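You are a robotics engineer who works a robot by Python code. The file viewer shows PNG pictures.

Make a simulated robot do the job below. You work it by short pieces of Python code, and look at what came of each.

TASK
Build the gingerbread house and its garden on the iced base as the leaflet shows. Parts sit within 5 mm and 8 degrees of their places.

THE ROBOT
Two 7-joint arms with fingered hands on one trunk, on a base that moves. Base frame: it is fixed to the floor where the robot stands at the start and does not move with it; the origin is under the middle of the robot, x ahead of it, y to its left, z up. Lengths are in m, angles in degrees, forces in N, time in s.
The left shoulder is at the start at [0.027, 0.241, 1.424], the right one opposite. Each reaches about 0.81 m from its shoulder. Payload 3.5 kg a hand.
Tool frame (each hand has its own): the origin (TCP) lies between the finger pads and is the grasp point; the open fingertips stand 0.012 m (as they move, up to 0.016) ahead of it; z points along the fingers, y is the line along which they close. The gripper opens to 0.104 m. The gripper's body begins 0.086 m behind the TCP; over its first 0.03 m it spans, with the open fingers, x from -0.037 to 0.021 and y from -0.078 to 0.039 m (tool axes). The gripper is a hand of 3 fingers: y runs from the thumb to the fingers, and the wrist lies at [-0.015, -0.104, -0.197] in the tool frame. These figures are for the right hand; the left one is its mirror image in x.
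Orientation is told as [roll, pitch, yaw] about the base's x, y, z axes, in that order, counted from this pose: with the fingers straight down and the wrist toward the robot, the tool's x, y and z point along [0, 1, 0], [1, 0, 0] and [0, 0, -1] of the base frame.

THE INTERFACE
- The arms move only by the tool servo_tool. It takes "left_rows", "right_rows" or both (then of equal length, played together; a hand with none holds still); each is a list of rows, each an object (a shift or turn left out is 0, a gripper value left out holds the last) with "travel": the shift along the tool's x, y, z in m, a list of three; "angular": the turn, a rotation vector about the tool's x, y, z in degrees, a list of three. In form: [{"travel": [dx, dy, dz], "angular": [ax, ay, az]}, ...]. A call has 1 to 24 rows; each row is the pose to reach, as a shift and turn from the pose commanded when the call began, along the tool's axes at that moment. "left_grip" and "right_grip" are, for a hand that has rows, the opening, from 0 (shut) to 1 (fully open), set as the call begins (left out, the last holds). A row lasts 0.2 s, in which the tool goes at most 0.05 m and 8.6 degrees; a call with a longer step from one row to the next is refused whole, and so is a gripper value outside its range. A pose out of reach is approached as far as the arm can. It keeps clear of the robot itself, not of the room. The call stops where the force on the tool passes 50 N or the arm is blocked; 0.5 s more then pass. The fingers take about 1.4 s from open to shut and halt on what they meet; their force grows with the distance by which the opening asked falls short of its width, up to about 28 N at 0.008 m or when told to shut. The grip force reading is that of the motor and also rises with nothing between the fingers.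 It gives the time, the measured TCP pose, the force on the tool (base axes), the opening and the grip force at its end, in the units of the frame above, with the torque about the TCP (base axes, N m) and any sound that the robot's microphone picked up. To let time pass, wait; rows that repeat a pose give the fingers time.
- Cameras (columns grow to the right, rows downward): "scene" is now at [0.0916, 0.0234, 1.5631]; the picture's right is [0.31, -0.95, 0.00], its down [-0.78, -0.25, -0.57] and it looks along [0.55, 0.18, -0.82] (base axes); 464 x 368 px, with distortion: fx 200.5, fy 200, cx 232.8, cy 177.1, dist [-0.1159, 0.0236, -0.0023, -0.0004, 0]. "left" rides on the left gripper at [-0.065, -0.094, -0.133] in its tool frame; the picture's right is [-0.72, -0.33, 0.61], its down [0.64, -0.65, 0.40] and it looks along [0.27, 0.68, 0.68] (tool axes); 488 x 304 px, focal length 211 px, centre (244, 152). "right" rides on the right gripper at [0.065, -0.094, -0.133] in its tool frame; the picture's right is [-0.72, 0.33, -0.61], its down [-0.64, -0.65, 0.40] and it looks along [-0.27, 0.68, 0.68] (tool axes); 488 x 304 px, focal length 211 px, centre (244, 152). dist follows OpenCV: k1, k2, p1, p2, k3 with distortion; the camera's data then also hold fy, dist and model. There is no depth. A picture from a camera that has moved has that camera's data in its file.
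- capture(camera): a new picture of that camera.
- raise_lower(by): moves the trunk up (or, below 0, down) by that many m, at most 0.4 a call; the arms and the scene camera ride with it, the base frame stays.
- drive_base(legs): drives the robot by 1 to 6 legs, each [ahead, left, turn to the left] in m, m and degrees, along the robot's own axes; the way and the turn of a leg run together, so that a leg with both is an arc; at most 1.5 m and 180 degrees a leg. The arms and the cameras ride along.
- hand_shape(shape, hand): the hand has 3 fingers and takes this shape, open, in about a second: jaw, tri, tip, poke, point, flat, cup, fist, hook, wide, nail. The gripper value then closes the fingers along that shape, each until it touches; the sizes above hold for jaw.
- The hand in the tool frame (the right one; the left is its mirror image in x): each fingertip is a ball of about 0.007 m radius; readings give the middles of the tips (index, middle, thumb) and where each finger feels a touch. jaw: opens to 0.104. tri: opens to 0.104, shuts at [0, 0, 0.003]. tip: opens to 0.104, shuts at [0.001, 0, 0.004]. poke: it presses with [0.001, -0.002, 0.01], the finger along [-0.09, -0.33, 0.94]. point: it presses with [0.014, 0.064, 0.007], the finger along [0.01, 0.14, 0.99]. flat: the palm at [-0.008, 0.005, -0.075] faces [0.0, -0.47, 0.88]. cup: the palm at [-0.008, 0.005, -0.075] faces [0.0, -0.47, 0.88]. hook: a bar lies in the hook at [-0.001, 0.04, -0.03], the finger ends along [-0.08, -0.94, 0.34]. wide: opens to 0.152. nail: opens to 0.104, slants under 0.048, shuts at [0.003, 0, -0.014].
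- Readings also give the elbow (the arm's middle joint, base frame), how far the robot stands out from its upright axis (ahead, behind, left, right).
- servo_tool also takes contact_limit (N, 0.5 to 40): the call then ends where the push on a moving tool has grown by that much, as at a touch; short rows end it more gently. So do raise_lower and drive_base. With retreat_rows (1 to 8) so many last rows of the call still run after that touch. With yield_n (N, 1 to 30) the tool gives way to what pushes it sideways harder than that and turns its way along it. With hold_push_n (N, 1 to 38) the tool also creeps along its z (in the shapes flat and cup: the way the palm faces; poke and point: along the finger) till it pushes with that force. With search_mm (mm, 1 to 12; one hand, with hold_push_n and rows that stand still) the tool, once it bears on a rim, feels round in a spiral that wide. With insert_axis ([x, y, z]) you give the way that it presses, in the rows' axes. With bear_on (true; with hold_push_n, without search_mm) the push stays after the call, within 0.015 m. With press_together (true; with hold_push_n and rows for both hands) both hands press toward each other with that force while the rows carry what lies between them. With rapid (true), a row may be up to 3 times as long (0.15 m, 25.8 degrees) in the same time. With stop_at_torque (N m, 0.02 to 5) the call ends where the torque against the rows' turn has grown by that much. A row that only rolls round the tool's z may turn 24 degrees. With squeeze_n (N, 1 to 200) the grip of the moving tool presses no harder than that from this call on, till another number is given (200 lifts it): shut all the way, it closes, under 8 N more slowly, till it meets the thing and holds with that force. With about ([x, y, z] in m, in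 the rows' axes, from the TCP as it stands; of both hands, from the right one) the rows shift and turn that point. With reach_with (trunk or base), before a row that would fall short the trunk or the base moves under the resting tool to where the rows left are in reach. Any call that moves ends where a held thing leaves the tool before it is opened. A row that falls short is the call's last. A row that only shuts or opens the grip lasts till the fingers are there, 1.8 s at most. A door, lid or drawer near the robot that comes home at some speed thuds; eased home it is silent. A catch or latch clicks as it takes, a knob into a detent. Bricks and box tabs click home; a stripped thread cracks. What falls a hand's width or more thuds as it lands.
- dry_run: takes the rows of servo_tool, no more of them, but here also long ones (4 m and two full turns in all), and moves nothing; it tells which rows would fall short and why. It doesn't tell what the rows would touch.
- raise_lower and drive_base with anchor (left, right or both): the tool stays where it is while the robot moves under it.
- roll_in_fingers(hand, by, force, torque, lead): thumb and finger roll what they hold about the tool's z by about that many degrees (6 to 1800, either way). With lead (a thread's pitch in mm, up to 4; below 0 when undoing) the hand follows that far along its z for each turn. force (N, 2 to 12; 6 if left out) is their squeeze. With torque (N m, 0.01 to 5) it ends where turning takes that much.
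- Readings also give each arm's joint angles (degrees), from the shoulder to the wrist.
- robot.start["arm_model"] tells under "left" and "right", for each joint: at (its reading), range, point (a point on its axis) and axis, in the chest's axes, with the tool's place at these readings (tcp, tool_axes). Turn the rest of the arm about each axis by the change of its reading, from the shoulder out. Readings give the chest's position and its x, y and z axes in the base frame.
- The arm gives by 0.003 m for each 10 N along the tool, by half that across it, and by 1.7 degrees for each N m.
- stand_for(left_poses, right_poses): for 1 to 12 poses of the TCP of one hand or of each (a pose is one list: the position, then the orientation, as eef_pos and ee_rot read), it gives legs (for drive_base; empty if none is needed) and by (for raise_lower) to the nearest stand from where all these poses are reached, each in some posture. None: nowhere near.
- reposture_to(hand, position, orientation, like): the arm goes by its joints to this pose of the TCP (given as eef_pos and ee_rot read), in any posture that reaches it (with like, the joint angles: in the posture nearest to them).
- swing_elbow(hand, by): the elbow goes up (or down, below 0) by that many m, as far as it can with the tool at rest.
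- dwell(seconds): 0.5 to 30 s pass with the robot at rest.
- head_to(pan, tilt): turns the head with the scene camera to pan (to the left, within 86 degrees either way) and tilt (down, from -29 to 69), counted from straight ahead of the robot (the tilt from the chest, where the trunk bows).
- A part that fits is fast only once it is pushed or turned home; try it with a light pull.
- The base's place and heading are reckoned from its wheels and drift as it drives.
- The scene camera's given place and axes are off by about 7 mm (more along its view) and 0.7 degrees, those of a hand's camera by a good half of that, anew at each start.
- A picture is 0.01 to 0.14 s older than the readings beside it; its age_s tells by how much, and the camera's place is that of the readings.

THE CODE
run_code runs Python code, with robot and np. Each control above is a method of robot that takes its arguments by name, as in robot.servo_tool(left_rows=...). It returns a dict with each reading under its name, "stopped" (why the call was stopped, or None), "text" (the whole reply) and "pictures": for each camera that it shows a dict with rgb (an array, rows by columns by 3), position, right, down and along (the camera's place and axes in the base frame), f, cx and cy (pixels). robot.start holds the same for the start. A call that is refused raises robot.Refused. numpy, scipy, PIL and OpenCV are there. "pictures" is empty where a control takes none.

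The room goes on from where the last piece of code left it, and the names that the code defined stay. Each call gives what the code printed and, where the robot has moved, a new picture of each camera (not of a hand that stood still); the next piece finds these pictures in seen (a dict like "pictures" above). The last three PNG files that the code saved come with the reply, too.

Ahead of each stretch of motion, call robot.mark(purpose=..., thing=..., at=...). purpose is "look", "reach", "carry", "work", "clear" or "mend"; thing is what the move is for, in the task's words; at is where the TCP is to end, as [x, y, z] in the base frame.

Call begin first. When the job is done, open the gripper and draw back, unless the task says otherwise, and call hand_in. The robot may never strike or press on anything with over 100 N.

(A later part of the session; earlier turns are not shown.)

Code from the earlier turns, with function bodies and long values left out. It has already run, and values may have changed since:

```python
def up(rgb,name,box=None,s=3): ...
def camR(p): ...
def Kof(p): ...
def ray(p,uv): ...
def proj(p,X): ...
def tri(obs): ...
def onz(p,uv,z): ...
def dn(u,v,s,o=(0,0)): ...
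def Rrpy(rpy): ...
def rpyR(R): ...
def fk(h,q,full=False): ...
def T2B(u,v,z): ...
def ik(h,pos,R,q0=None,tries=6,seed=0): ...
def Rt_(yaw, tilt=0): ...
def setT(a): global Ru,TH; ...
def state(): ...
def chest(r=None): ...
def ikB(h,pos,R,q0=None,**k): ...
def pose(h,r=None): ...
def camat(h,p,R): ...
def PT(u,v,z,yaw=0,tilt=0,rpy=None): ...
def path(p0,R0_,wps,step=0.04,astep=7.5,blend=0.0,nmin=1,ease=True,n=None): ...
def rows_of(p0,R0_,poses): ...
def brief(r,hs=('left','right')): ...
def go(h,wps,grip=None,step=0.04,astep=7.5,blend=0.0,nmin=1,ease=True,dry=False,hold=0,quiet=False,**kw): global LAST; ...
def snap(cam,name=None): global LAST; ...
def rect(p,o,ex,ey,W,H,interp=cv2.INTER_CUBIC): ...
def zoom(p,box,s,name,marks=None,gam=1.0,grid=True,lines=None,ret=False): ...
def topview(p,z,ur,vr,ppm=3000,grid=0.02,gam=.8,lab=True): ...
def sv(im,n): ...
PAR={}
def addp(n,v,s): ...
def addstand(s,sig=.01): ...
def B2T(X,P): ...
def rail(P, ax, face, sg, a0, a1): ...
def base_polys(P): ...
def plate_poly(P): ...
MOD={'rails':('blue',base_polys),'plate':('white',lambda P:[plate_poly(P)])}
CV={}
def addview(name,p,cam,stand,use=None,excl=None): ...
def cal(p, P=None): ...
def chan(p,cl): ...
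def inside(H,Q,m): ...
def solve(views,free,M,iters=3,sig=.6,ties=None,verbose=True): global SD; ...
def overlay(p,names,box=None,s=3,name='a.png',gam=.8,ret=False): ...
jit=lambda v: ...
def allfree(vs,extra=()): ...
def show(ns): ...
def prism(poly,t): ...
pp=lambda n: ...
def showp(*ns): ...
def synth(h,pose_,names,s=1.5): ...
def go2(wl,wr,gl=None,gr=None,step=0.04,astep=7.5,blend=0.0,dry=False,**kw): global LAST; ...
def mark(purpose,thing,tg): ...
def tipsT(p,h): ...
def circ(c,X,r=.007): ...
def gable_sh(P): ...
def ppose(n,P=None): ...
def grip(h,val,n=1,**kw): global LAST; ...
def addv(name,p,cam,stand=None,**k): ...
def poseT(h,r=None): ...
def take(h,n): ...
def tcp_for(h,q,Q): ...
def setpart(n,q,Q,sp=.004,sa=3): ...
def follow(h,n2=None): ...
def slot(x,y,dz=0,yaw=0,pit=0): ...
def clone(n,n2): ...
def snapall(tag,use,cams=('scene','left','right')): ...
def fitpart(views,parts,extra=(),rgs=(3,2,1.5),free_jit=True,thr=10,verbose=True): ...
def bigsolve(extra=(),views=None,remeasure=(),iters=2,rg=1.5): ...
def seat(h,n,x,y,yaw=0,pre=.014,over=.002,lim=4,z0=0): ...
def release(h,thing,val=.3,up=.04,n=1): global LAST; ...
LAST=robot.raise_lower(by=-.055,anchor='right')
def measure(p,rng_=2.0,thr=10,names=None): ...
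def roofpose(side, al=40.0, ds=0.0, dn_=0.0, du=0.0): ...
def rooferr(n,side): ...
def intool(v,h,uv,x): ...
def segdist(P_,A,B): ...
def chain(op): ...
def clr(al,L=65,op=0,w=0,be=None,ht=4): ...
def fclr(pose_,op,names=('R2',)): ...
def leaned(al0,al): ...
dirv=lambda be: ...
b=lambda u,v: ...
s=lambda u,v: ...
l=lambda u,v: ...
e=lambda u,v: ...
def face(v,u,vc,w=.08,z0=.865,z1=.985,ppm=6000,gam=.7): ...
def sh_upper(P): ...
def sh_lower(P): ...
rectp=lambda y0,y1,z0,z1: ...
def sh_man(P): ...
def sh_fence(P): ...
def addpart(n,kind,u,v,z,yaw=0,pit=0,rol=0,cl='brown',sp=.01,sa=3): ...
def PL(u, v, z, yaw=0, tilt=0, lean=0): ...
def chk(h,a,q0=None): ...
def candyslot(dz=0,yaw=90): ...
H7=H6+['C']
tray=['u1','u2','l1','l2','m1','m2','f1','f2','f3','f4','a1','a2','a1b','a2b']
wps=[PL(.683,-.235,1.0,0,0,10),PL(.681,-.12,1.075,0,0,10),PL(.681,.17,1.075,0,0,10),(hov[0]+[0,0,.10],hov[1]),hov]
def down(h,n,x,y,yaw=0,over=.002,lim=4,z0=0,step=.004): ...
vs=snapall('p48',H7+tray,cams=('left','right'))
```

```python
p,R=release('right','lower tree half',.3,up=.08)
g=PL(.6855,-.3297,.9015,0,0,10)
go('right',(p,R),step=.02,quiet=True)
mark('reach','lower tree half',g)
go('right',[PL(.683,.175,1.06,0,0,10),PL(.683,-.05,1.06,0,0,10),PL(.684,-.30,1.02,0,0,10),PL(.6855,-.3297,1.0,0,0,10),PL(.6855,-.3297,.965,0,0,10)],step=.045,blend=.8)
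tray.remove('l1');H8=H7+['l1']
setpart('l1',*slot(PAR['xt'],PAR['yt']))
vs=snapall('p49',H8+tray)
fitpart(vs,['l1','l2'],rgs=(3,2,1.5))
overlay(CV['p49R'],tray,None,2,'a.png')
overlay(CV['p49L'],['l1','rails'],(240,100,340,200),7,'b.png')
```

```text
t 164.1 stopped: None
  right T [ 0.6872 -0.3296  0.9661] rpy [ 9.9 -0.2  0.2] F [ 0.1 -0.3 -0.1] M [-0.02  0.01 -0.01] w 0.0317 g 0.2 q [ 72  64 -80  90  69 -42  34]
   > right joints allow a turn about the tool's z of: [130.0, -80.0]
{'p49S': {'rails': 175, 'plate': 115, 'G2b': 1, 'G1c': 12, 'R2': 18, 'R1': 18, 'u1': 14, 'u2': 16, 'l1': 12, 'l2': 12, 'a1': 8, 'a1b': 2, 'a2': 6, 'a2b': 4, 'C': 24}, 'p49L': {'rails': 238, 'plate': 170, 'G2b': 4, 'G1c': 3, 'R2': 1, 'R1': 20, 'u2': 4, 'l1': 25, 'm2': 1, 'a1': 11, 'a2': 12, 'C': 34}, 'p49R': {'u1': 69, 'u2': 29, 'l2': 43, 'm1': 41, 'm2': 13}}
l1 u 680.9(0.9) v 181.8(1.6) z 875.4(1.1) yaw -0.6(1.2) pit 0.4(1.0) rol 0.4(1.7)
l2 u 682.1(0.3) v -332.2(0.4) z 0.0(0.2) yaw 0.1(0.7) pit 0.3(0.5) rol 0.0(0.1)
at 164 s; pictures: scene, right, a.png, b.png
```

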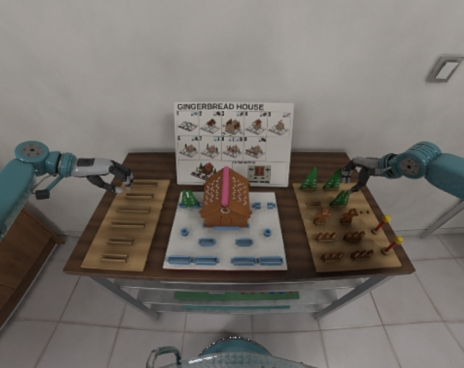

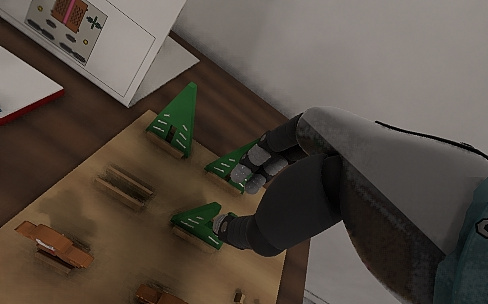

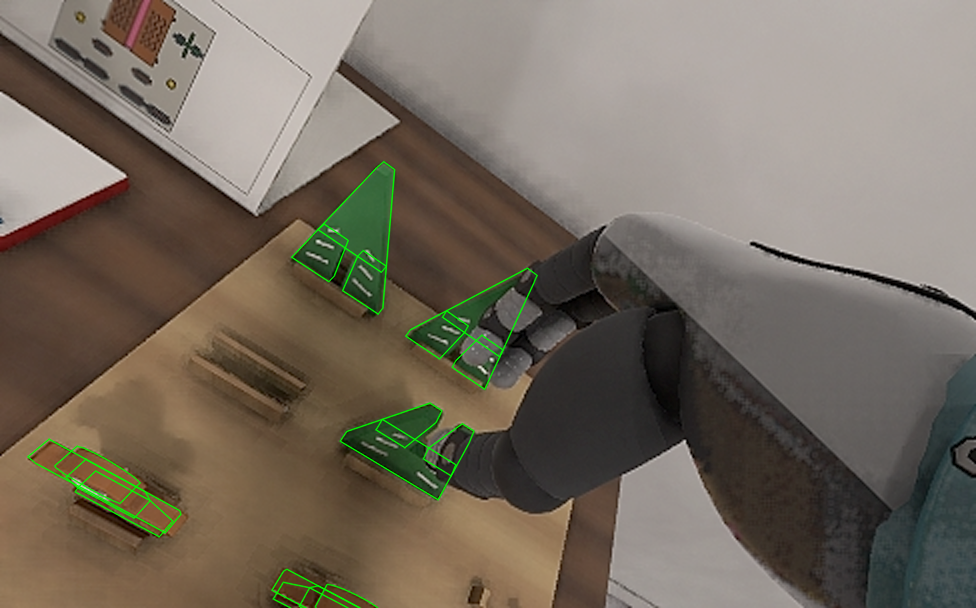

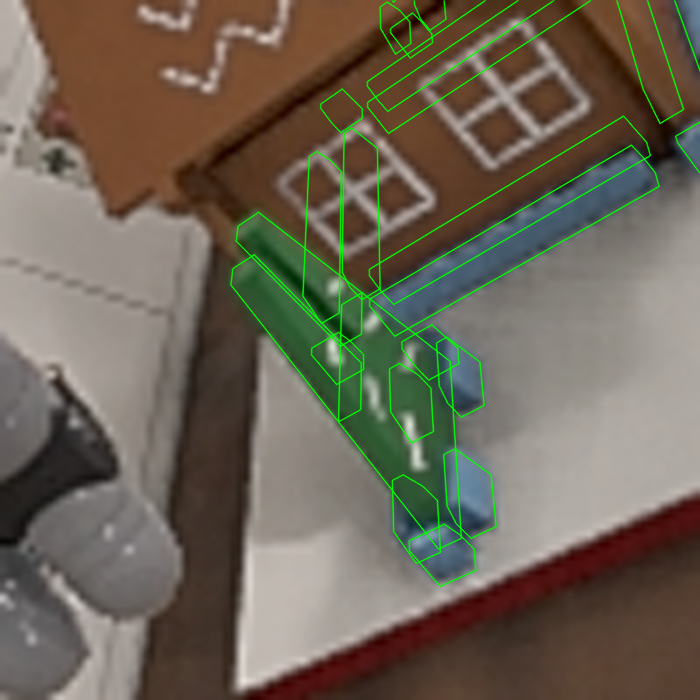

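```python
g=PL(.685,-.3303,.9015,0,0,10)
mark('reach','lower tree half',g)
go('right',[PL(.685,-.3303,.945,0,0,10),g],step=.018,blend=.5)
if not LAST['stopped']:
    grip('right',0,squeeze_n=8)
    take('right','l2')
    vs=snapall('p50',H8+tray,cams=('right',))
    overlay(CV['p50R'],['l2','u2','m2'],(150,100,350,290),4,'a.png')
```

```text
t 165.6 stopped: None
  right T [ 0.6849 -0.331   0.9007] rpy [ 9.8 -0.2  0.1] F [ 0.4  0.4 -0.5] M [0.   0.   0.02] w 0.0317 g 0.2 q [ 64  61 -81  83  65 -34  35]
   > right joints allow a turn about the tool's z of: [120.0, 0.0]
t 167.4 stopped: None
  right T [ 0.6847 -0.3311  0.9009] rpy [ 9.8 -0.2  0.1] F [-0.4 -0.8  1. ] M [-0.03 -0.01  0.04] w 0.0037 g 7.9 q [ 64  61 -81  84  65 -34  35]
   > left_mean force: [0.18, 0.01, -0.05]
   > right_mean force: [0.02, -0.04, 0.1]
   > right_touch: [[0.0059, 0.0012, 0.0045], [-0.0103, 0.0013, 0.0041], [0.0003, -0.0065, 0.0029]]
   > right joints allow a turn about the tool's z of: [120.0, 0.0]
  tips [[0.006, 0.0073, 0.0043], [-0.0111, 0.0064, 0.0044], [-0.0007, -0.0127, 0.0027]]
in hand [-0.0062 -0.0027  0.0294]
at 167 s; pictures: scene, right, a.png
```

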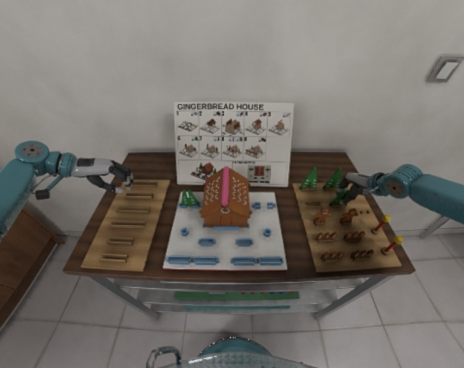

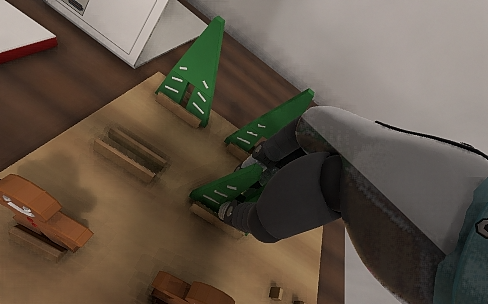

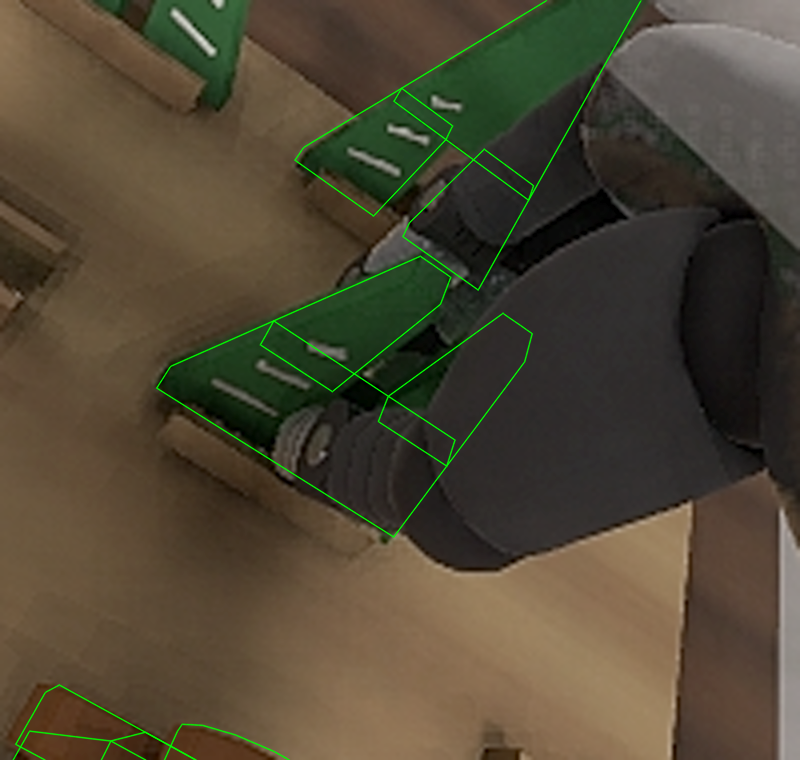

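```python
p,R=pose('right')
mark('carry','lower tree half',tcp_for('right',*slot(PAR['xt'],-PAR['yt'],0,0)))
hov=tcp_for('right',*slot(PAR['xt'],-PAR['yt']-.001,.02,0))
go('right',(p+[0,0,.02],R),step=.01,ease=False,quiet=True)
go('right',[(p+[0,0,.055],R),(hov[0]+[0,0,.035],hov[1]),hov],step=.035,blend=.7)
follow('right')
vs=snapall('p51',H8+tray)
fitpart(['p51S','p51R'],['l2'],rgs=(4,3,2,1.5))
overlay(CV['p51R'],['l2','rails'],(150,130,310,290),5,'a.png')
overlay(CV['p51S'],['l2','rails'],(240,170,300,230),12,'b.png')
```

```text
t 170.9 stopped: None
  right T [ 0.6822 -0.0694  0.9226] rpy [ 9.7  0.  -0.5] F [-0.3 -0.4  0.1] M [0.05 0.   0.  ] w 0.0023 g 7.8 q [ 68  32 -82  94  35 -62  75]
   > right_touch: [[0.0081, 0.0025, 0.004], [-0.0107, 0.0004, 0.0041], [-0.0003, -0.0057, 0.0033]]
   > right joints allow a turn about the tool's z of: [110.0, -40.0]
{'p51S': {'rails': 154, 'plate': 111, 'G2b': 1, 'G1c': 12, 'R2': 18, 'R1': 18, 'u1': 2, 'l1': 12, 'l2': 13, 'a1': 7, 'a1b': 2, 'a2': 8, 'a2b': 4, 'C': 24}, 'p51R': {'rails': 113, 'G2b': 12, 'W2': 3, 'G1c': 16, 'R2': 116, 'u1': 5, 'l2': 37, 'C': 72}}
l2 u 679.3(1.1) v -69.4(0.4) z 892.8(2.2) yaw -5.3(0.8) pit 2.0(2.0) rol -1.3(1.0)
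at 171 s; pictures: scene, right, a.png, b.png
```

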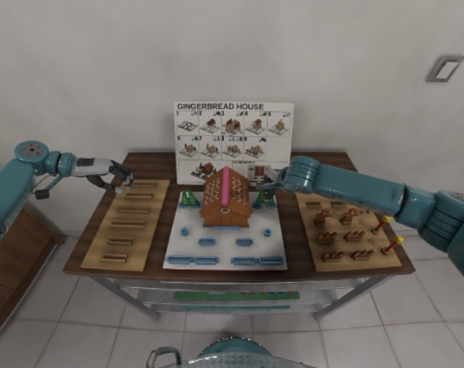

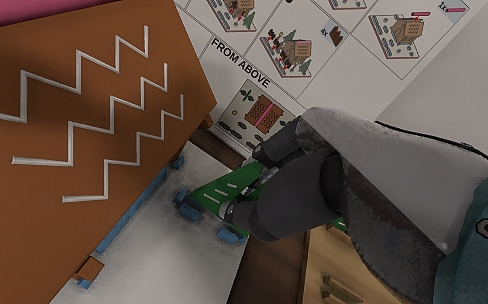

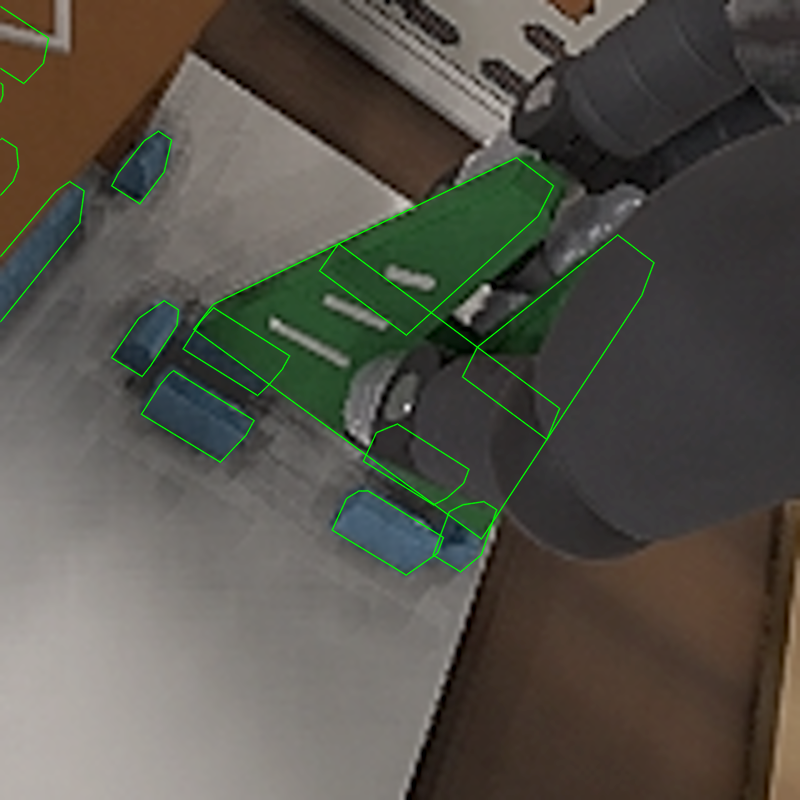

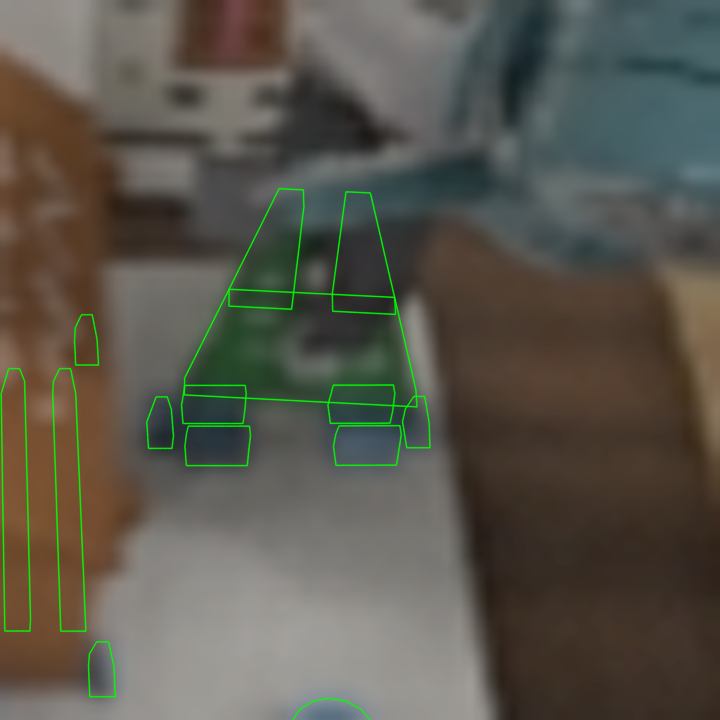

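```python
take('right','l2')
go('right',tcp_for('right',*slot(PAR['xt'],-PAR['yt'],.016,0)),step=.008,ease=False,nmin=2)
follow('right')
vs=snapall('p52',H8+tray,cams=('scene','right'))
fitpart(vs,['l2'],rgs=(3,2,1.5))
print(slot(PAR['xt'],-PAR['yt'])[0])
overlay(CV['p52R'],['l2','rails'],(150,130,310,290),5,'a.png')
```

```text
in hand [-0.0051 -0.0029  0.0294]
t 171.7 stopped: None
  right T [ 0.682  -0.0703  0.9203] rpy [10.9 -2.1  4.2] F [ 0.9 -0.2  0.1] M [-0.03  0.01 -0.03] w 0.0023 g 7.7 q [ 67  34 -82  94  34 -56  71]
   > right_touch: [[0.0074, 0.0022, 0.004], [-0.0106, -0.0003, 0.004], [0.0008, -0.0068, 0.003]]
   > right joints allow a turn about the tool's z of: [110.0, -30.0]
{'p52S': {'rails': 159, 'plate': 108, 'G2b': 1, 'G1c': 12, 'R2': 18, 'R1': 18, 'u1': 2, 'u2': 1, 'l1': 12, 'l2': 5, 'a1': 7, 'a1b': 1, 'a2': 8, 'a2b': 4, 'C': 24}, 'p52R': {'rails': 106, 'plate': 104, 'G2b': 16, 'W1': 1, 'G1c': 17, 'R2': 77, 'u1': 7, 'l2': 38}}
l2 u 679.4(1.0) v -69.6(0.4) z 891.2(1.9) yaw -0.9(1.0) pit 0.2(2.7) rol -0.5(1.3)
[ 0.6798 -0.0682  0.8728]
at 172 s; pictures: scene, right, a.png
```

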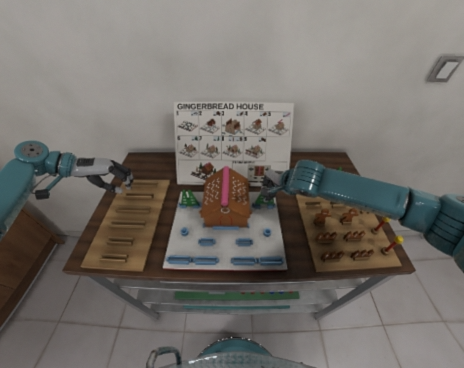

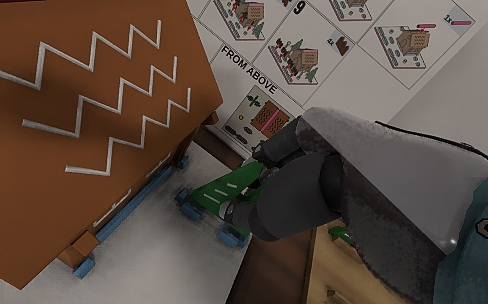

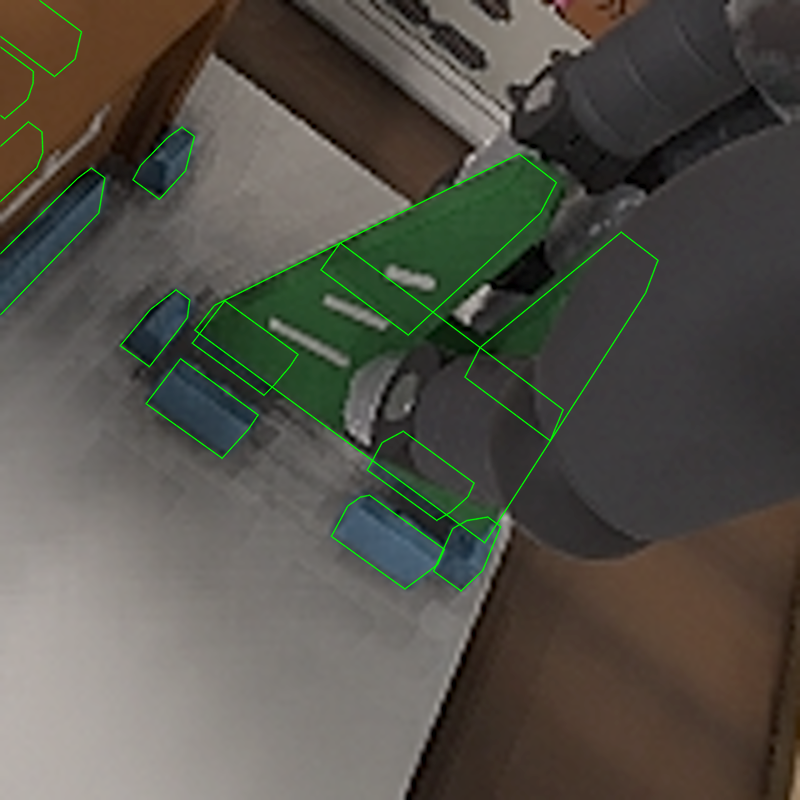

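```python
take('right','l2')
down('right','l2',PAR['xt'],-PAR['yt']+.0007,over=.001)
vs=snapall('p53',H8+tray,cams=('scene','right'))
fitpart(vs,['l2'],rgs=(3,2,1.5))
overlay(CV['p53R'],['l2','rails'],(150,130,310,290),5,'a.png')
```

```text
in hand [-0.0046 -0.0036  0.0286]
t 173.5 stopped: stopped in row 5 (right hand): the force on the tool changed by as much as was asked; the commanded pose now lies on the row's line, as far along as the tool got
  right T [ 0.6838 -0.0673  0.9048] rpy [11.3 -2.8  4.8] F [-0.9  0.2  1.8] M [-0.02 -0.02  0.  ] w 0.0023 g 7.8 q [ 65  33 -82  92  33 -53  71]
   > right_touch: [[0.0065, 0.0014, 0.0042], [-0.0111, -0.0001, 0.0025], [-0.001, -0.0055, 0.0029]]
   > right joints allow a turn about the tool's z of: [110.0, -30.0]
   > stopped in row 5 (right hand): the force on the tool changed by as much as was asked; the commanded pose now lies on the row's line, as far along as the tool got
part - slot (mm) [1.7253 1.0244 2.8851]
{'p53S': {'rails': 151, 'plate': 108, 'G2b': 1, 'G1c': 12, 'R2': 18, 'R1': 18, 'u1': 1, 'u2': 6, 'l1': 12, 'l2': 1, 'a1': 7, 'a2': 8, 'a2b': 4, 'C': 24}, 'p53R': {'rails': 100, 'G2b': 8, 'W1': 1, 'G1c': 23, 'R2': 63, 'u1': 2, 'l2': 15}}
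l2 u 679.9(2.0) v -67.6(0.7) z 874.6(3.4) yaw 0.1(2.9) pit -0.5(2.2) rol -0.9(1.2)
at 173 s; pictures: scene, right, a.png
```

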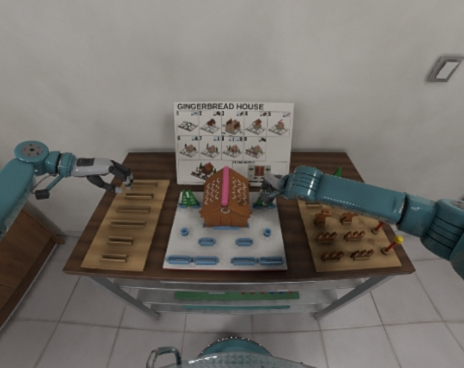

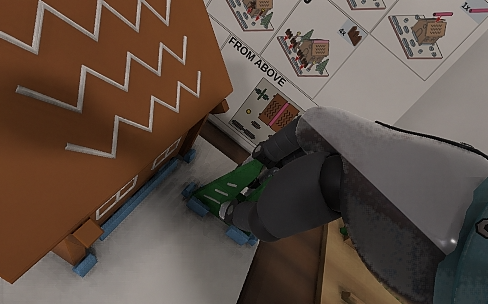

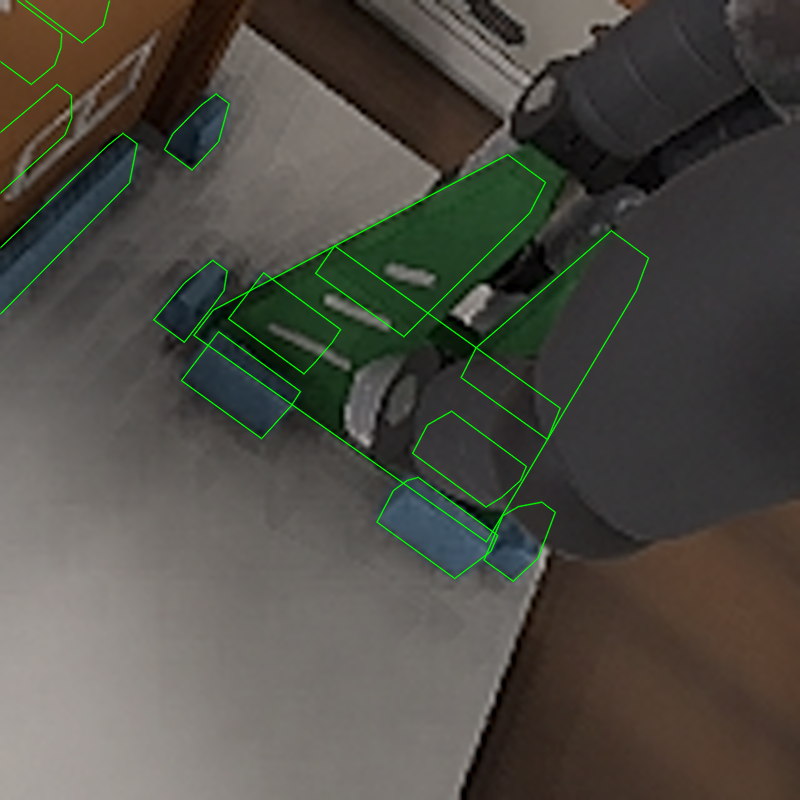

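```python
q0=np.array(LAST['right_joints']) if 'right_joints' in LAST else None
print([k for k in LAST if k.startswith('right')])
for v_ in (-.2415,-.331):
    for ln in (-20,-10,0,10):
        chk('right',(.765,v_,.963,0,0,ln))
for v_ in (.1824,-.0682):
    for ln in (-20,-15,-10,0,10):
        for z_ in (.965,1.06):
            chk('right',(.681,v_,z_,90,0,ln))
for V in MOD['u1'][1](PAR): print(np.round((V-ppose('u1')[0])*1e3,1).tolist())
for V in MOD['l1'][1](PAR): print(np.round((V-ppose('l1')[0])*1e3,1).tolist())
print(robot.start['arm_model']['right'])
```

```text
['right_eef_pos', 'right_ee_rot', 'right_force', 'right_ft_torque', 'right_width', 'right_grasp_force', 'right_shape', 'right_fingertips', 'right_touch', 'right_joint angles', 'right_elbow', "right joints allow a turn about the tool's z of"]
right (0.765, -0.2415, 0.963, 0, 0, -20) err 0.0001 [ 82  33 -90  74  40 -67  48] wrist [ 0.661 -0.188  1.153]
right (0.765, -0.2415, 0.963, 0, 0, -10) err 0.0000 [ 80  37 -87  75  47 -60  46] wrist [ 0.661 -0.222  1.16 ]
right (0.765, -0.2415, 0.963, 0, 0, 0) err 0.0001 [ 79  41 -84  74  55 -53  44] wrist [ 0.661 -0.256  1.16 ]
right (0.765, -0.2415, 0.963, 0, 0, 10) err 0.0002 [ 77  44 -82  72  66 -45  38] wrist [ 0.661 -0.29   1.154]
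right (0.765, -0.331, 0.963, 0, 0, -20) err 0.0000 [ 81  43 -89  73  43 -59  39] wrist [ 0.661 -0.278  1.153]
right (0.765, -0.331, 0.963, 0, 0, -10) err 0.0000 [ 80  46 -86  71  53 -53  35] wrist [ 0.661 -0.312  1.16 ]
right (0.765, -0.331, 0.963, 0, 0, 0) err 0.0000 [ 79  48 -84  68  66 -46  28] wrist [ 0.661 -0.346  1.16 ]
right (0.765, -0.331, 0.963, 0, 0, 10) err 0.0002 [ 78  49 -83  63  82 -42  18] wrist [ 0.661 -0.38   1.154]
right (0.681, 0.1824, 0.965, 90, 0, -20) err 0.0001 [  86   -7 -102   52   96  -36  -40] wrist [0.628 0.078 1.155]
right (0.681, 0.1824, 1.06, 90, 0, -20) err 0.0000 [ 94  -5 -93  58  93 -46 -35] wrist [0.628 0.078 1.25 ]
right (0.681, 0.1824, 0.965, 90, 0, -15) err 0.0000 [ 84 -10 -96  43 101 -43 -48] wrist [0.645 0.078 1.159]
right (0.681, 0.1824, 1.06, 90, 0, -15) err 0.0001 [ 92  -7 -89  50  98 -51 -41] wrist [0.645 0.078 1.254]
right (0.681, 0.1824, 0.965, 90, 0, -10) err 0.0000 [ 82 -15 -90  31 105 -50 -57] wrist [0.662 0.078 1.162]
right (0.681, 0.1824, 1.06, 90, 0, -10) err 0.0000 [ 91 -11 -85  40 102 -57 -47] wrist [0.662 0.078 1.257]
right (0.681, 0.1824, 0.965, 90, 0, 0) err 0.0144 [ 83 -22 -90  14 116 -58 -66] wrist [0.696 0.078 1.162]
right (0.681, 0.1824, 1.06, 90, 0, 0) err 0.0079 [ 93 -22 -91  14 -58  66 120] wrist [0.696 0.078 1.257]
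right (0.681, 0.1824, 0.965, 90, 0, 10) err 0.0433 [ 81 -22 -84  10 117 -66 -65] wrist [0.73  0.078 1.156]
right (0.681, 0.1824, 1.06, 90, 0, 10) err 0.0410 [ 89 -13 -79  26 111 -71 -50] wrist [0.73  0.078 1.251]
right (0.681, -0.0682, 0.965, 90, 0, -20) err 0.0000 [  91   35 -106   85  106  -33  -57] wrist [ 0.628 -0.172  1.155]
right (0.681, -0.0682, 1.06, 90, 0, -20) err 0.0000 [ 96  38 -95  89 104 -46 -51] wrist [ 0.628 -0.172  1.25 ]
right (0.681, -0.0682, 0.965, 90, 0, -15) err 0.0001 [ 87  34 -99  80 108 -41 -60] wrist [ 0.645 -0.172  1.159]
right (0.681, -0.0682, 1.06, 90, 0, -15) err 0.0000 [ 94  36 -91  84 107 -52 -53] wrist [ 0.645 -0.172  1.254]
right (0.681, -0.0682, 0.965, 90, 0, -10) err 0.0001 [ 84  31 -94  74 111 -49 -62] wrist [ 0.662 -0.172  1.162]
right (0.681, -0.0682, 1.06, 90, 0, -10) err 0.0000 [ 92  33 -88  78 110 -59 -54] wrist [ 0.662 -0.172  1.257]
right (0.681, -0.0682, 0.965, 90, 0, 0) err 0.0000 [ 82  25 -87  60 115 -63 -65] wrist [ 0.696 -0.172  1.162]
right (0.681, -0.0682, 1.06, 90, 0, 0) err 0.0000 [ 90  27 -83  65 115 -70 -57] wrist [ 0.696 -0.172  1.257]
right (0.681, -0.0682, 0.965, 90, 0, 10) err 0.0001 [ 81  15 -83  39 118 -77 -70] wrist [ 0.73  -0.172  1.156]
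right (0.681, -0.0682, 1.06, 90, 0, 10) err 0.0002 [ 89  19 -81  47 118 -82 -60] wrist [ 0.73  -0.172  1.251]
[[-3.1, -21.7, 38.2], [-3.3, 21.7, 38.2], [-3.4, 3.1, 102.7], [-3.3, -3.2, 102.7], [3.1, -21.7, 38.3], [2.9, 21.7, 38.3], [2.8, 3.2, 102.8], [2.8, -3.1, 102.8]]
[[-3.1, 5.2, -0.0], [-3.2, 32.7, -0.0], [-3.3, 21.7, 38.2], [-3.2, 5.2, 38.2], [3.0, 5.2, 0.0], [2.9, 32.7, 0.0], [2.9, 21.7, 38.3], [2.9, 5.2, 38.3]]
[[-3.0, -5.2, -0.0], [-2.9, -32.7, -0.0], [-3.1, -21.7, 38.2], [-3.2, -5.2, 38.2], [3.1, -5.2, 0.0], [3.2, -32.7, 0.0], [3.1, -21.7, 38.3], [3.0, -5.2, 38.3]]
[[-3.4, -31.9, -0.2], [-2.8, 32.0, 0.3], [-2.6, 21.7, 37.3], [-3.0, -22.2, 37.0], [2.8, -32.0, -0.3], [3.4, 31.9, 0.2], [3.5, 21.6, 37.3], [3.1, -22.3, 36.9]]
[[-2.8, 5.2, 37.2], [-2.6, 21.7, 37.3], [-2.5, 11.0, 75.8], [-2.5, 4.9, 75.8], [3.4, 5.1, 37.1], [3.5, 21.6, 37.3], [3.7, 11.0, 75.8], [3.6, 4.8, 75.7]]
[[-2.9, -5.7, 37.1], [-3.0, -22.2, 37.0], [-2.7, -12.2, 75.6], [-2.6, -6.0, 75.7], [3.3, -5.7, 37.1], [3.1, -22.3, 36.9], [3.5, -12.2, 75.6], [3.5, -6.0, 75.6]]
{'at': [17.97, 0.78, -22.64, 134.16, -7.63, -115.07, 18.38], 'range': [[-66.0, 170.0], [-23.0, 147.0], [-147.0, 147.0], [2.0, 144.0], [-164.0, 164.0], [-115.0, 115.0], [-172.0, 172.0]], 'point': [[0.02, -0.1735, 0.0], [0.02, -0.2405, 0.0], [0.0479, -0.2418, -0.0861], [0.1383, -0.2336, -0.2788], [0.1993, -0.2007, -0.2159], [0.2781, -0.1466, -0.0525], [0.312, -0.1466, -0.0958]], 'axis': [[0.0, -1.0, 0.0], [-0.9512, 0.0, -0.3086], [0.3085, -0.0136, -0.9511], [0.3623, -0.9228, 0.1308], [0.4159, 0.2856, 0.8634], [0.2483, -0.949, 0.1943], [0.6162, -0.0001, -0.7876]], 'slides': [False, False, False, False, False, False, False], 'tcp': [0.3861, -0.1315, -0.2478], 'tool_axes': [[0.0001, 1.0, 0.0], [0.9998, -0.0001, 0.0181], [0.0181, 0.0, -0.9998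]]}
at 173 s; pictures: none, as the robot has not moved
```

```python
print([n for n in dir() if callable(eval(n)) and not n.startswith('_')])
zoom(CV['p49S'],(250,80,350,210),7,'a.png')
```

```text
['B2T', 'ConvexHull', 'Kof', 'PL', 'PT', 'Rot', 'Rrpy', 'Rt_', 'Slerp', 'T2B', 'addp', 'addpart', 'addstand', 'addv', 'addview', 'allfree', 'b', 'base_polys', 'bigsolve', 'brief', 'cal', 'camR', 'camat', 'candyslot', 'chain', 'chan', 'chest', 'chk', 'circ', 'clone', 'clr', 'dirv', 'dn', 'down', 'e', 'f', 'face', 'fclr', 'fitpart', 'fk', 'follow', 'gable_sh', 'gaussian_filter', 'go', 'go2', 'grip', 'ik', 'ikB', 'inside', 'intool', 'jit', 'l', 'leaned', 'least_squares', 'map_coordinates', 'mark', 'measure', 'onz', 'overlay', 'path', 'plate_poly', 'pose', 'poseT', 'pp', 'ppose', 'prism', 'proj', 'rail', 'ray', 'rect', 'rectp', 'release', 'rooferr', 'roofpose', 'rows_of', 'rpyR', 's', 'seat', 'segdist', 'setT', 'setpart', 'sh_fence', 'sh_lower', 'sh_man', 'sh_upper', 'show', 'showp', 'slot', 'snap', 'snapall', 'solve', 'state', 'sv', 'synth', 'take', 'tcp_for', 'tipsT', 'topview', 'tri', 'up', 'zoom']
at 173 s; pictures: a.png
```

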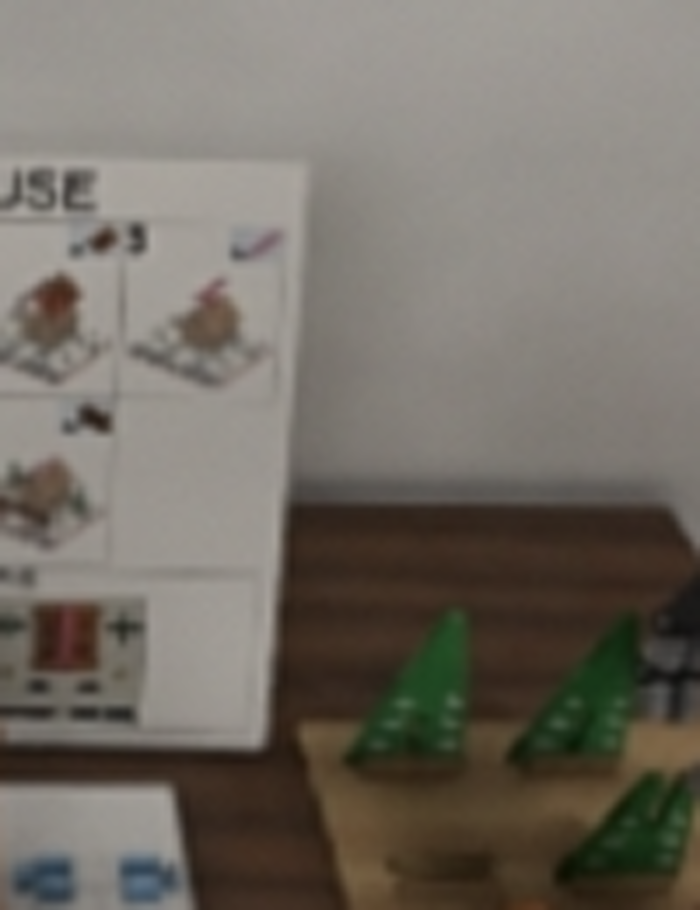

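```python
c=cal(CV['p49S'])
b_=onz(c,(250+268/7,80+750/7),.862); print(b_)
d=ray(c,(250+310/7,80+160/7)); print(d)
```

```text
[ 0.7749 -0.1734  0.862 ]
[ 0.8788 -0.2756 -0.3896]
at 173 s; pictures: none, as the robot has not moved
```

```python
p,R=release('right','lower tree half',.3,up=.095)
go('right',(p,R),step=.025,quiet=True)
tray.remove('l2');H8=H7+['l1','l2']
setpart('l2',*slot(PAR['xt'],-PAR['yt'],.002))
g=PL(.765,-.2415,.9625,0,0,-10)
mark('reach','upper tree half',g)
LAST=robot.hand_shape(shape='tip',hand='right');print(LAST['right_fingertips'],LAST['right_width'])
go('right',[PL(.70,-.17,1.02,0,0,0),PL(.762,-.2415,1.02,0,0,-10),PL(.763,-.2415,.995,0,0,-10)],grip=.26,step=.035,blend=.8)
print(LAST['right_fingertips'])
vs=snapall('p54',H8+tray,cams=('scene','right'))
fitpart(vs,['u1','l2'],rgs=(3,2,1.5))
overlay(CV['p54R'],tray+['l2'],None,2,'a.png')
overlay(CV['p54S'],['l2','rails'],(240,170,300,230),12,'b.png')
```

```text
[[-0.0004, 0.0578, 0.0026], [-0.009, -0.003, -0.0432], [0.0003, -0.0588, 0.0023]] 0.1039
t 179.4 stopped: None
  right T [ 0.7636 -0.2427  0.9947] rpy [-10.    0.    0.2] F [ 0.1 -0.1  0.4] M [-0.01  0.    0.02] w 0.0293 g 0.0 q [ 80  38 -82  78  47 -65  44]
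   > right joints allow a turn about the tool's z of: [80.0, -70.0]
[[-0.0001, 0.0201, 0.004], [-0.0085, -0.0045, -0.047], [0.0009, -0.0205, 0.0027]]
{'p54S': {'rails': 159, 'plate': 113, 'G2b': 1, 'G1c': 12, 'R2': 18, 'R1': 18, 'u1': 16, 'u2': 16, 'l1': 12, 'l2': 11, 'a1': 8, 'a1b': 2, 'a2': 8, 'a2b': 4, 'C': 24}, 'p54R': {'u1': 67, 'u2': 42}}
u1 u 762.0(0.4) v -241.1(0.5) z 0.0(0.2) yaw -0.3(0.6) pit 0.2(0.3) rol 0.0(0.1)
l2 u 679.5(2.8) v -67.9(1.9) z 874.6(3.3) yaw -0.5(2.9) pit -0.3(2.8) rol -0.2(2.2)
at 179 s; pictures: scene, right, a.png, b.png
```

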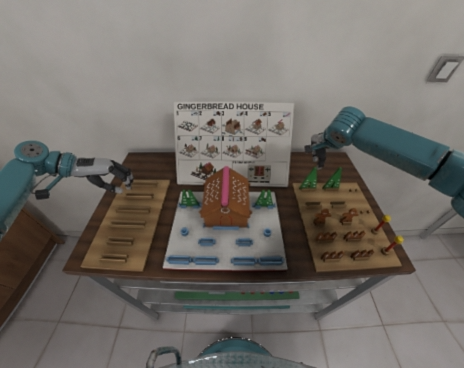

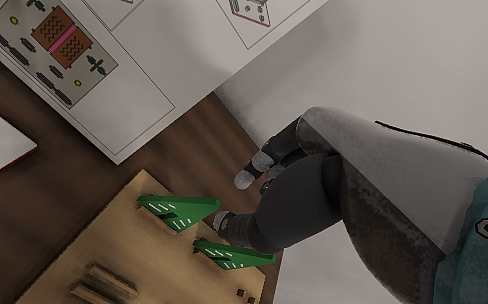

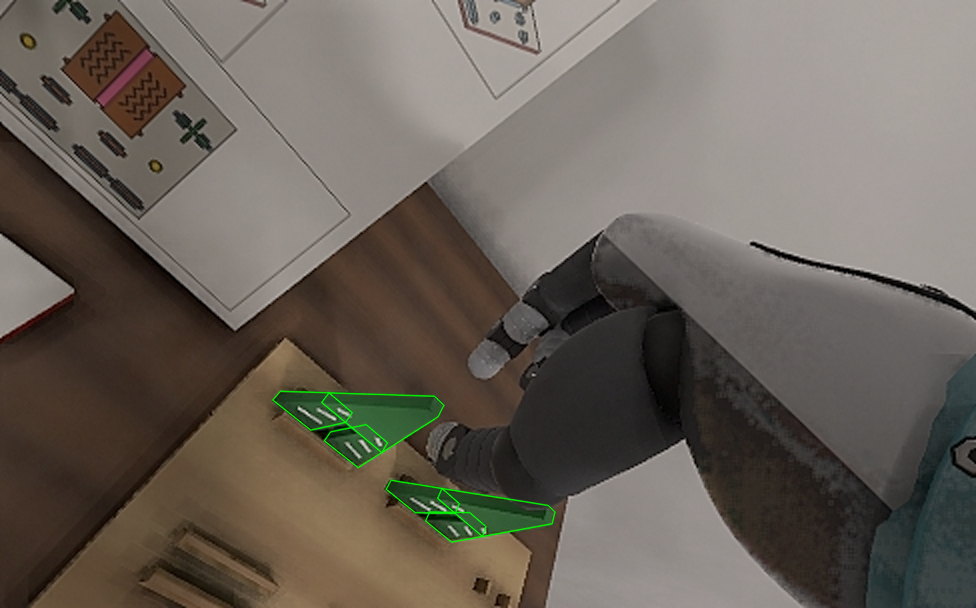

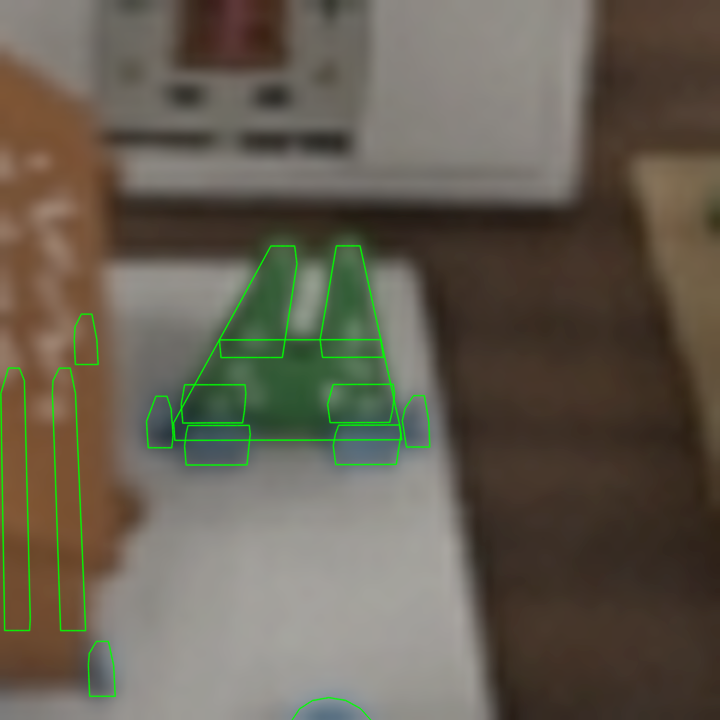

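```python
g=PL(.763,-.2408,.9603,0,0,-10)
mark('reach','upper tree half',g)
go('right',g,step=.012)
print(tipsT('right'))
vs=snapall('p55',H8+tray,cams=('right',))
fitpart(vs,['u1'],rgs=(3,2,1.5))
overlay(CV['p55R'],['u1'],(150,130,310,290),5,'a.png')
```

```text
t 180.7 stopped: None
  right T [ 0.7634 -0.24    0.9598] rpy [-9.9 -0.1  0.3] F [-0.5 -0.4  0.6] M [0.01 0.03 0.04] w 0.0294 g 0.2 q [ 78  37 -84  75  44 -61  46]
   > right joints allow a turn about the tool's z of: [80.0, -70.0]
Traceback (most recent call last):
  File "code99", line 4, in <module>
    print(tipsT('right'))
          ~~~~~^^^^^^^^^
TypeError: tipsT() missing 1 required positional argument: 'h'
at 181 s; pictures: scene, right
```

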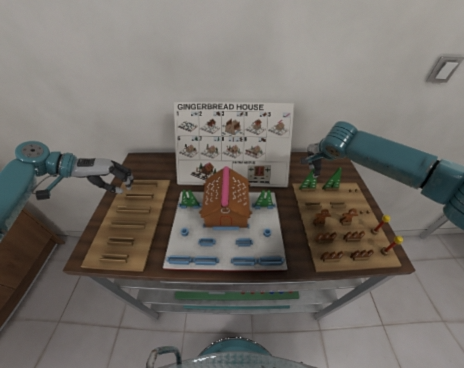

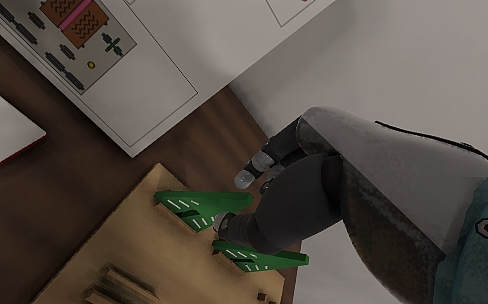

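```python
def tipsW(h='right'):
    p,R=poseT(h);return np.array([p+R@np.array(t) for t in LAST[h+'_fingertips']])
print(tipsW().round(4))
vs=snapall('p55',H8+tray,cams=('right',))
fitpart(vs,['u1'],rgs=(3,2,1.5))
overlay(CV['p55R'],['u1'],(150,130,310,290),5,'a.png')
print({k:round(PAR[k],4) for k in jit('p55R')})
```

```text
[[ 0.7835 -0.2407  0.9559]
 [ 0.7588 -0.2403  1.0076]
 [ 0.7429 -0.2397  0.9569]]
{'p55R': {'u1': 63, 'u2': 43}}
u1 u 762.5(0.4) v -241.2(0.6) z 0.0(0.2) yaw 0.0(0.6) pit 0.0(0.3) rol 0.0(0.1)
{'p55R_jt0': np.float64(-0.0002), 'p55R_jt1': np.float64(-0.0003), 'p55R_jt2': np.float64(0.0001), 'p55R_jr0': np.float64(-0.0002), 'p55R_jr1': np.float64(0.0005), 'p55R_jr2': np.float64(0.0001)}
at 181 s; pictures: a.png
```

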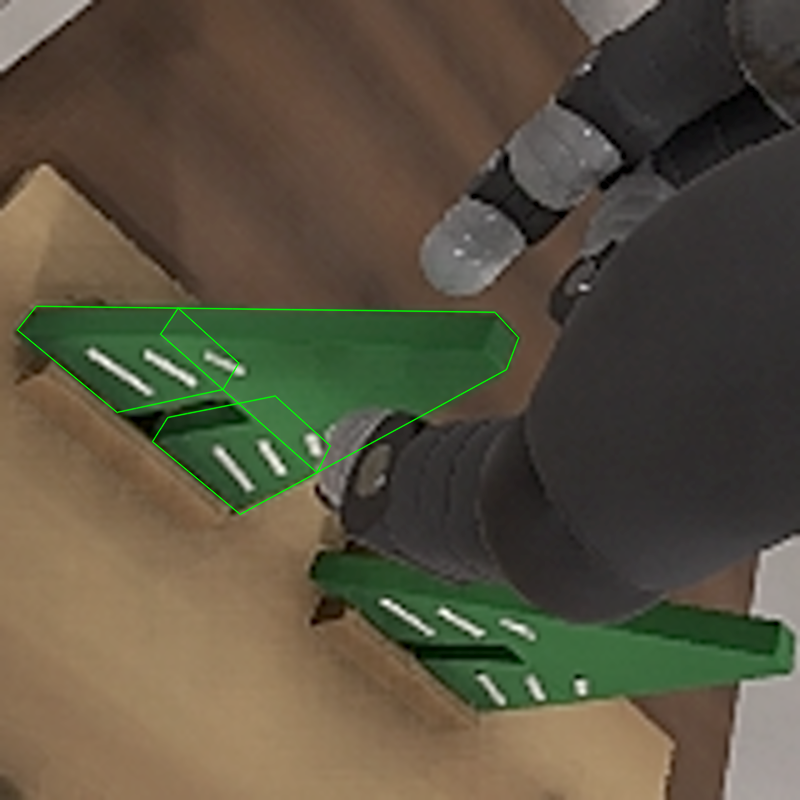

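```python
grip('right',0,squeeze_n=7)
vs=snapall('p56',H8+tray,cams=('right',))
take('right','u1')
overlay(CV['p56R'],['u1'],(150,130,310,290),5,'a.png')
```

```text
t 182.9 stopped: None
  right T [ 0.7633 -0.2404  0.9602] rpy [-9.9 -0.2  0.3] F [-0.6  0.8  0.3] M [-0.01  0.01  0.02] w 0.005 g 7.4 q [ 78  37 -84  75  44 -61  46]
   > left_mean force: [-0.08, -0.08, -0.14]
   > right_mean force: [0.06, -0.09, -0.04]
   > right_touch: [[0.0008, 0.0027, 0.0044], -, [0.0003, -0.004, 0.0028]]
   > right joints allow a turn about the tool's z of: [80.0, -70.0]
  tips [[0.0016, 0.0074, 0.0047], [-0.0092, -0.0028, -0.0519], [0.0005, -0.01, 0.0026]]
in hand [ 0.0146 -0.0011  0.0882]
at 183 s; pictures: scene, right, a.png
```

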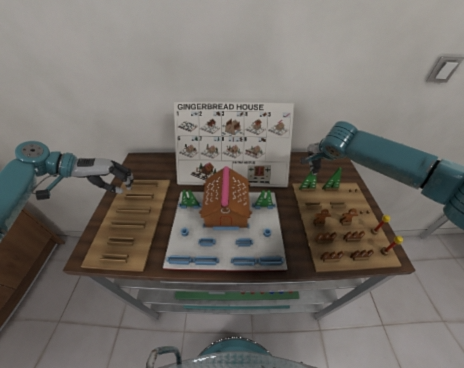

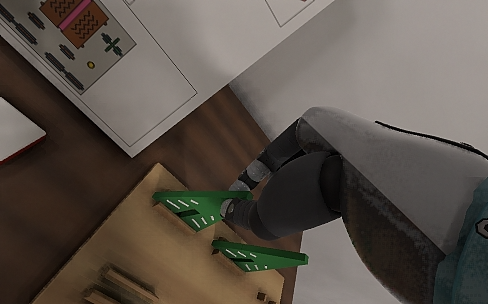

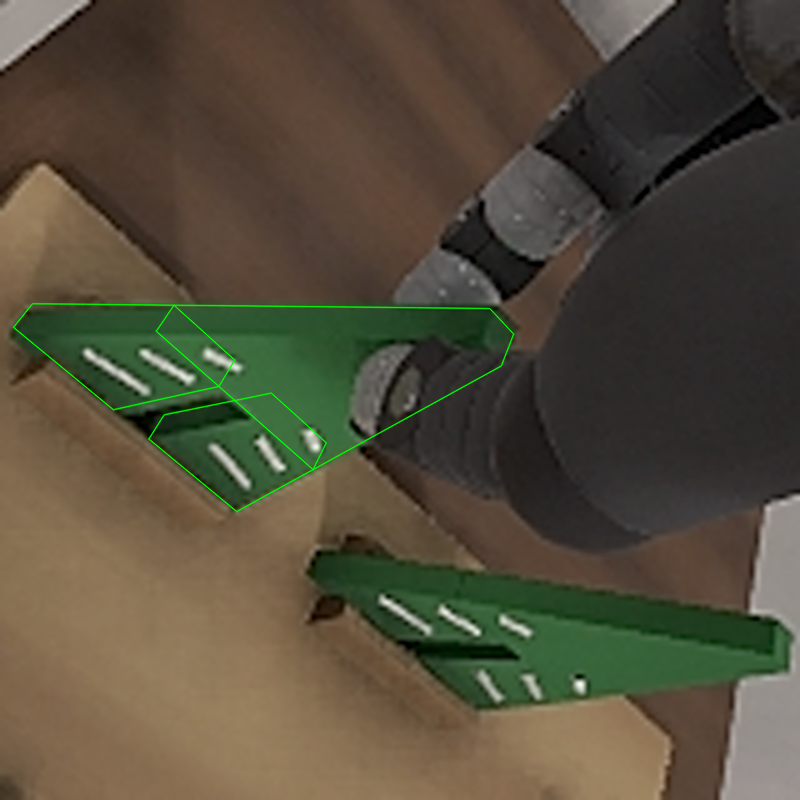

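```python
p,R=pose('right')
mark('carry','upper tree half',tcp_for('right',*slot(PAR['xt'],-PAR['yt'],0.002,90)))
hov=tcp_for('right',*slot(PAR['xt'],-PAR['yt'],.092,90))
go('right',(p+[0,0,.02],R),step=.01,ease=False,quiet=True)
go('right',[(p+[0,0,.04],R),PL(.71,-.17,1.06,50,0,-10),(hov[0]+[0,0,.008],hov[1]),hov],step=.03,astep=6.5,blend=.7)
follow('right')
vs=snapall('p57',H8+tray)
overlay(CV['p57R'],['u1','l2','rails'],(100,100,330,304),4,'a.png')
overlay(CV['p57S'],['u1','l2','rails'],(230,130,320,230),8,'b.png')
overlay(CV['p57L'],['u1','l2'],None,2,'c.png')
```

```text
t 187.4 stopped: None
  right T [ 0.6787 -0.0682  1.0529] rpy [-9.5 -0.2 89.7] F [0.  0.1 0.3] M [ 0.01  0.02 -0.01] w 0.0054 g 6.3 q [ 83  32 -75  79 101 -65 -52]
   > right_touch: [[0.0012, 0.0027, 0.003], -, [0.0007, -0.0035, 0.0027]]
   > right joints allow a turn about the tool's z of: [230.0, -70.0]
at 187 s; pictures: scene, right, a.png, b.png, c.png
```

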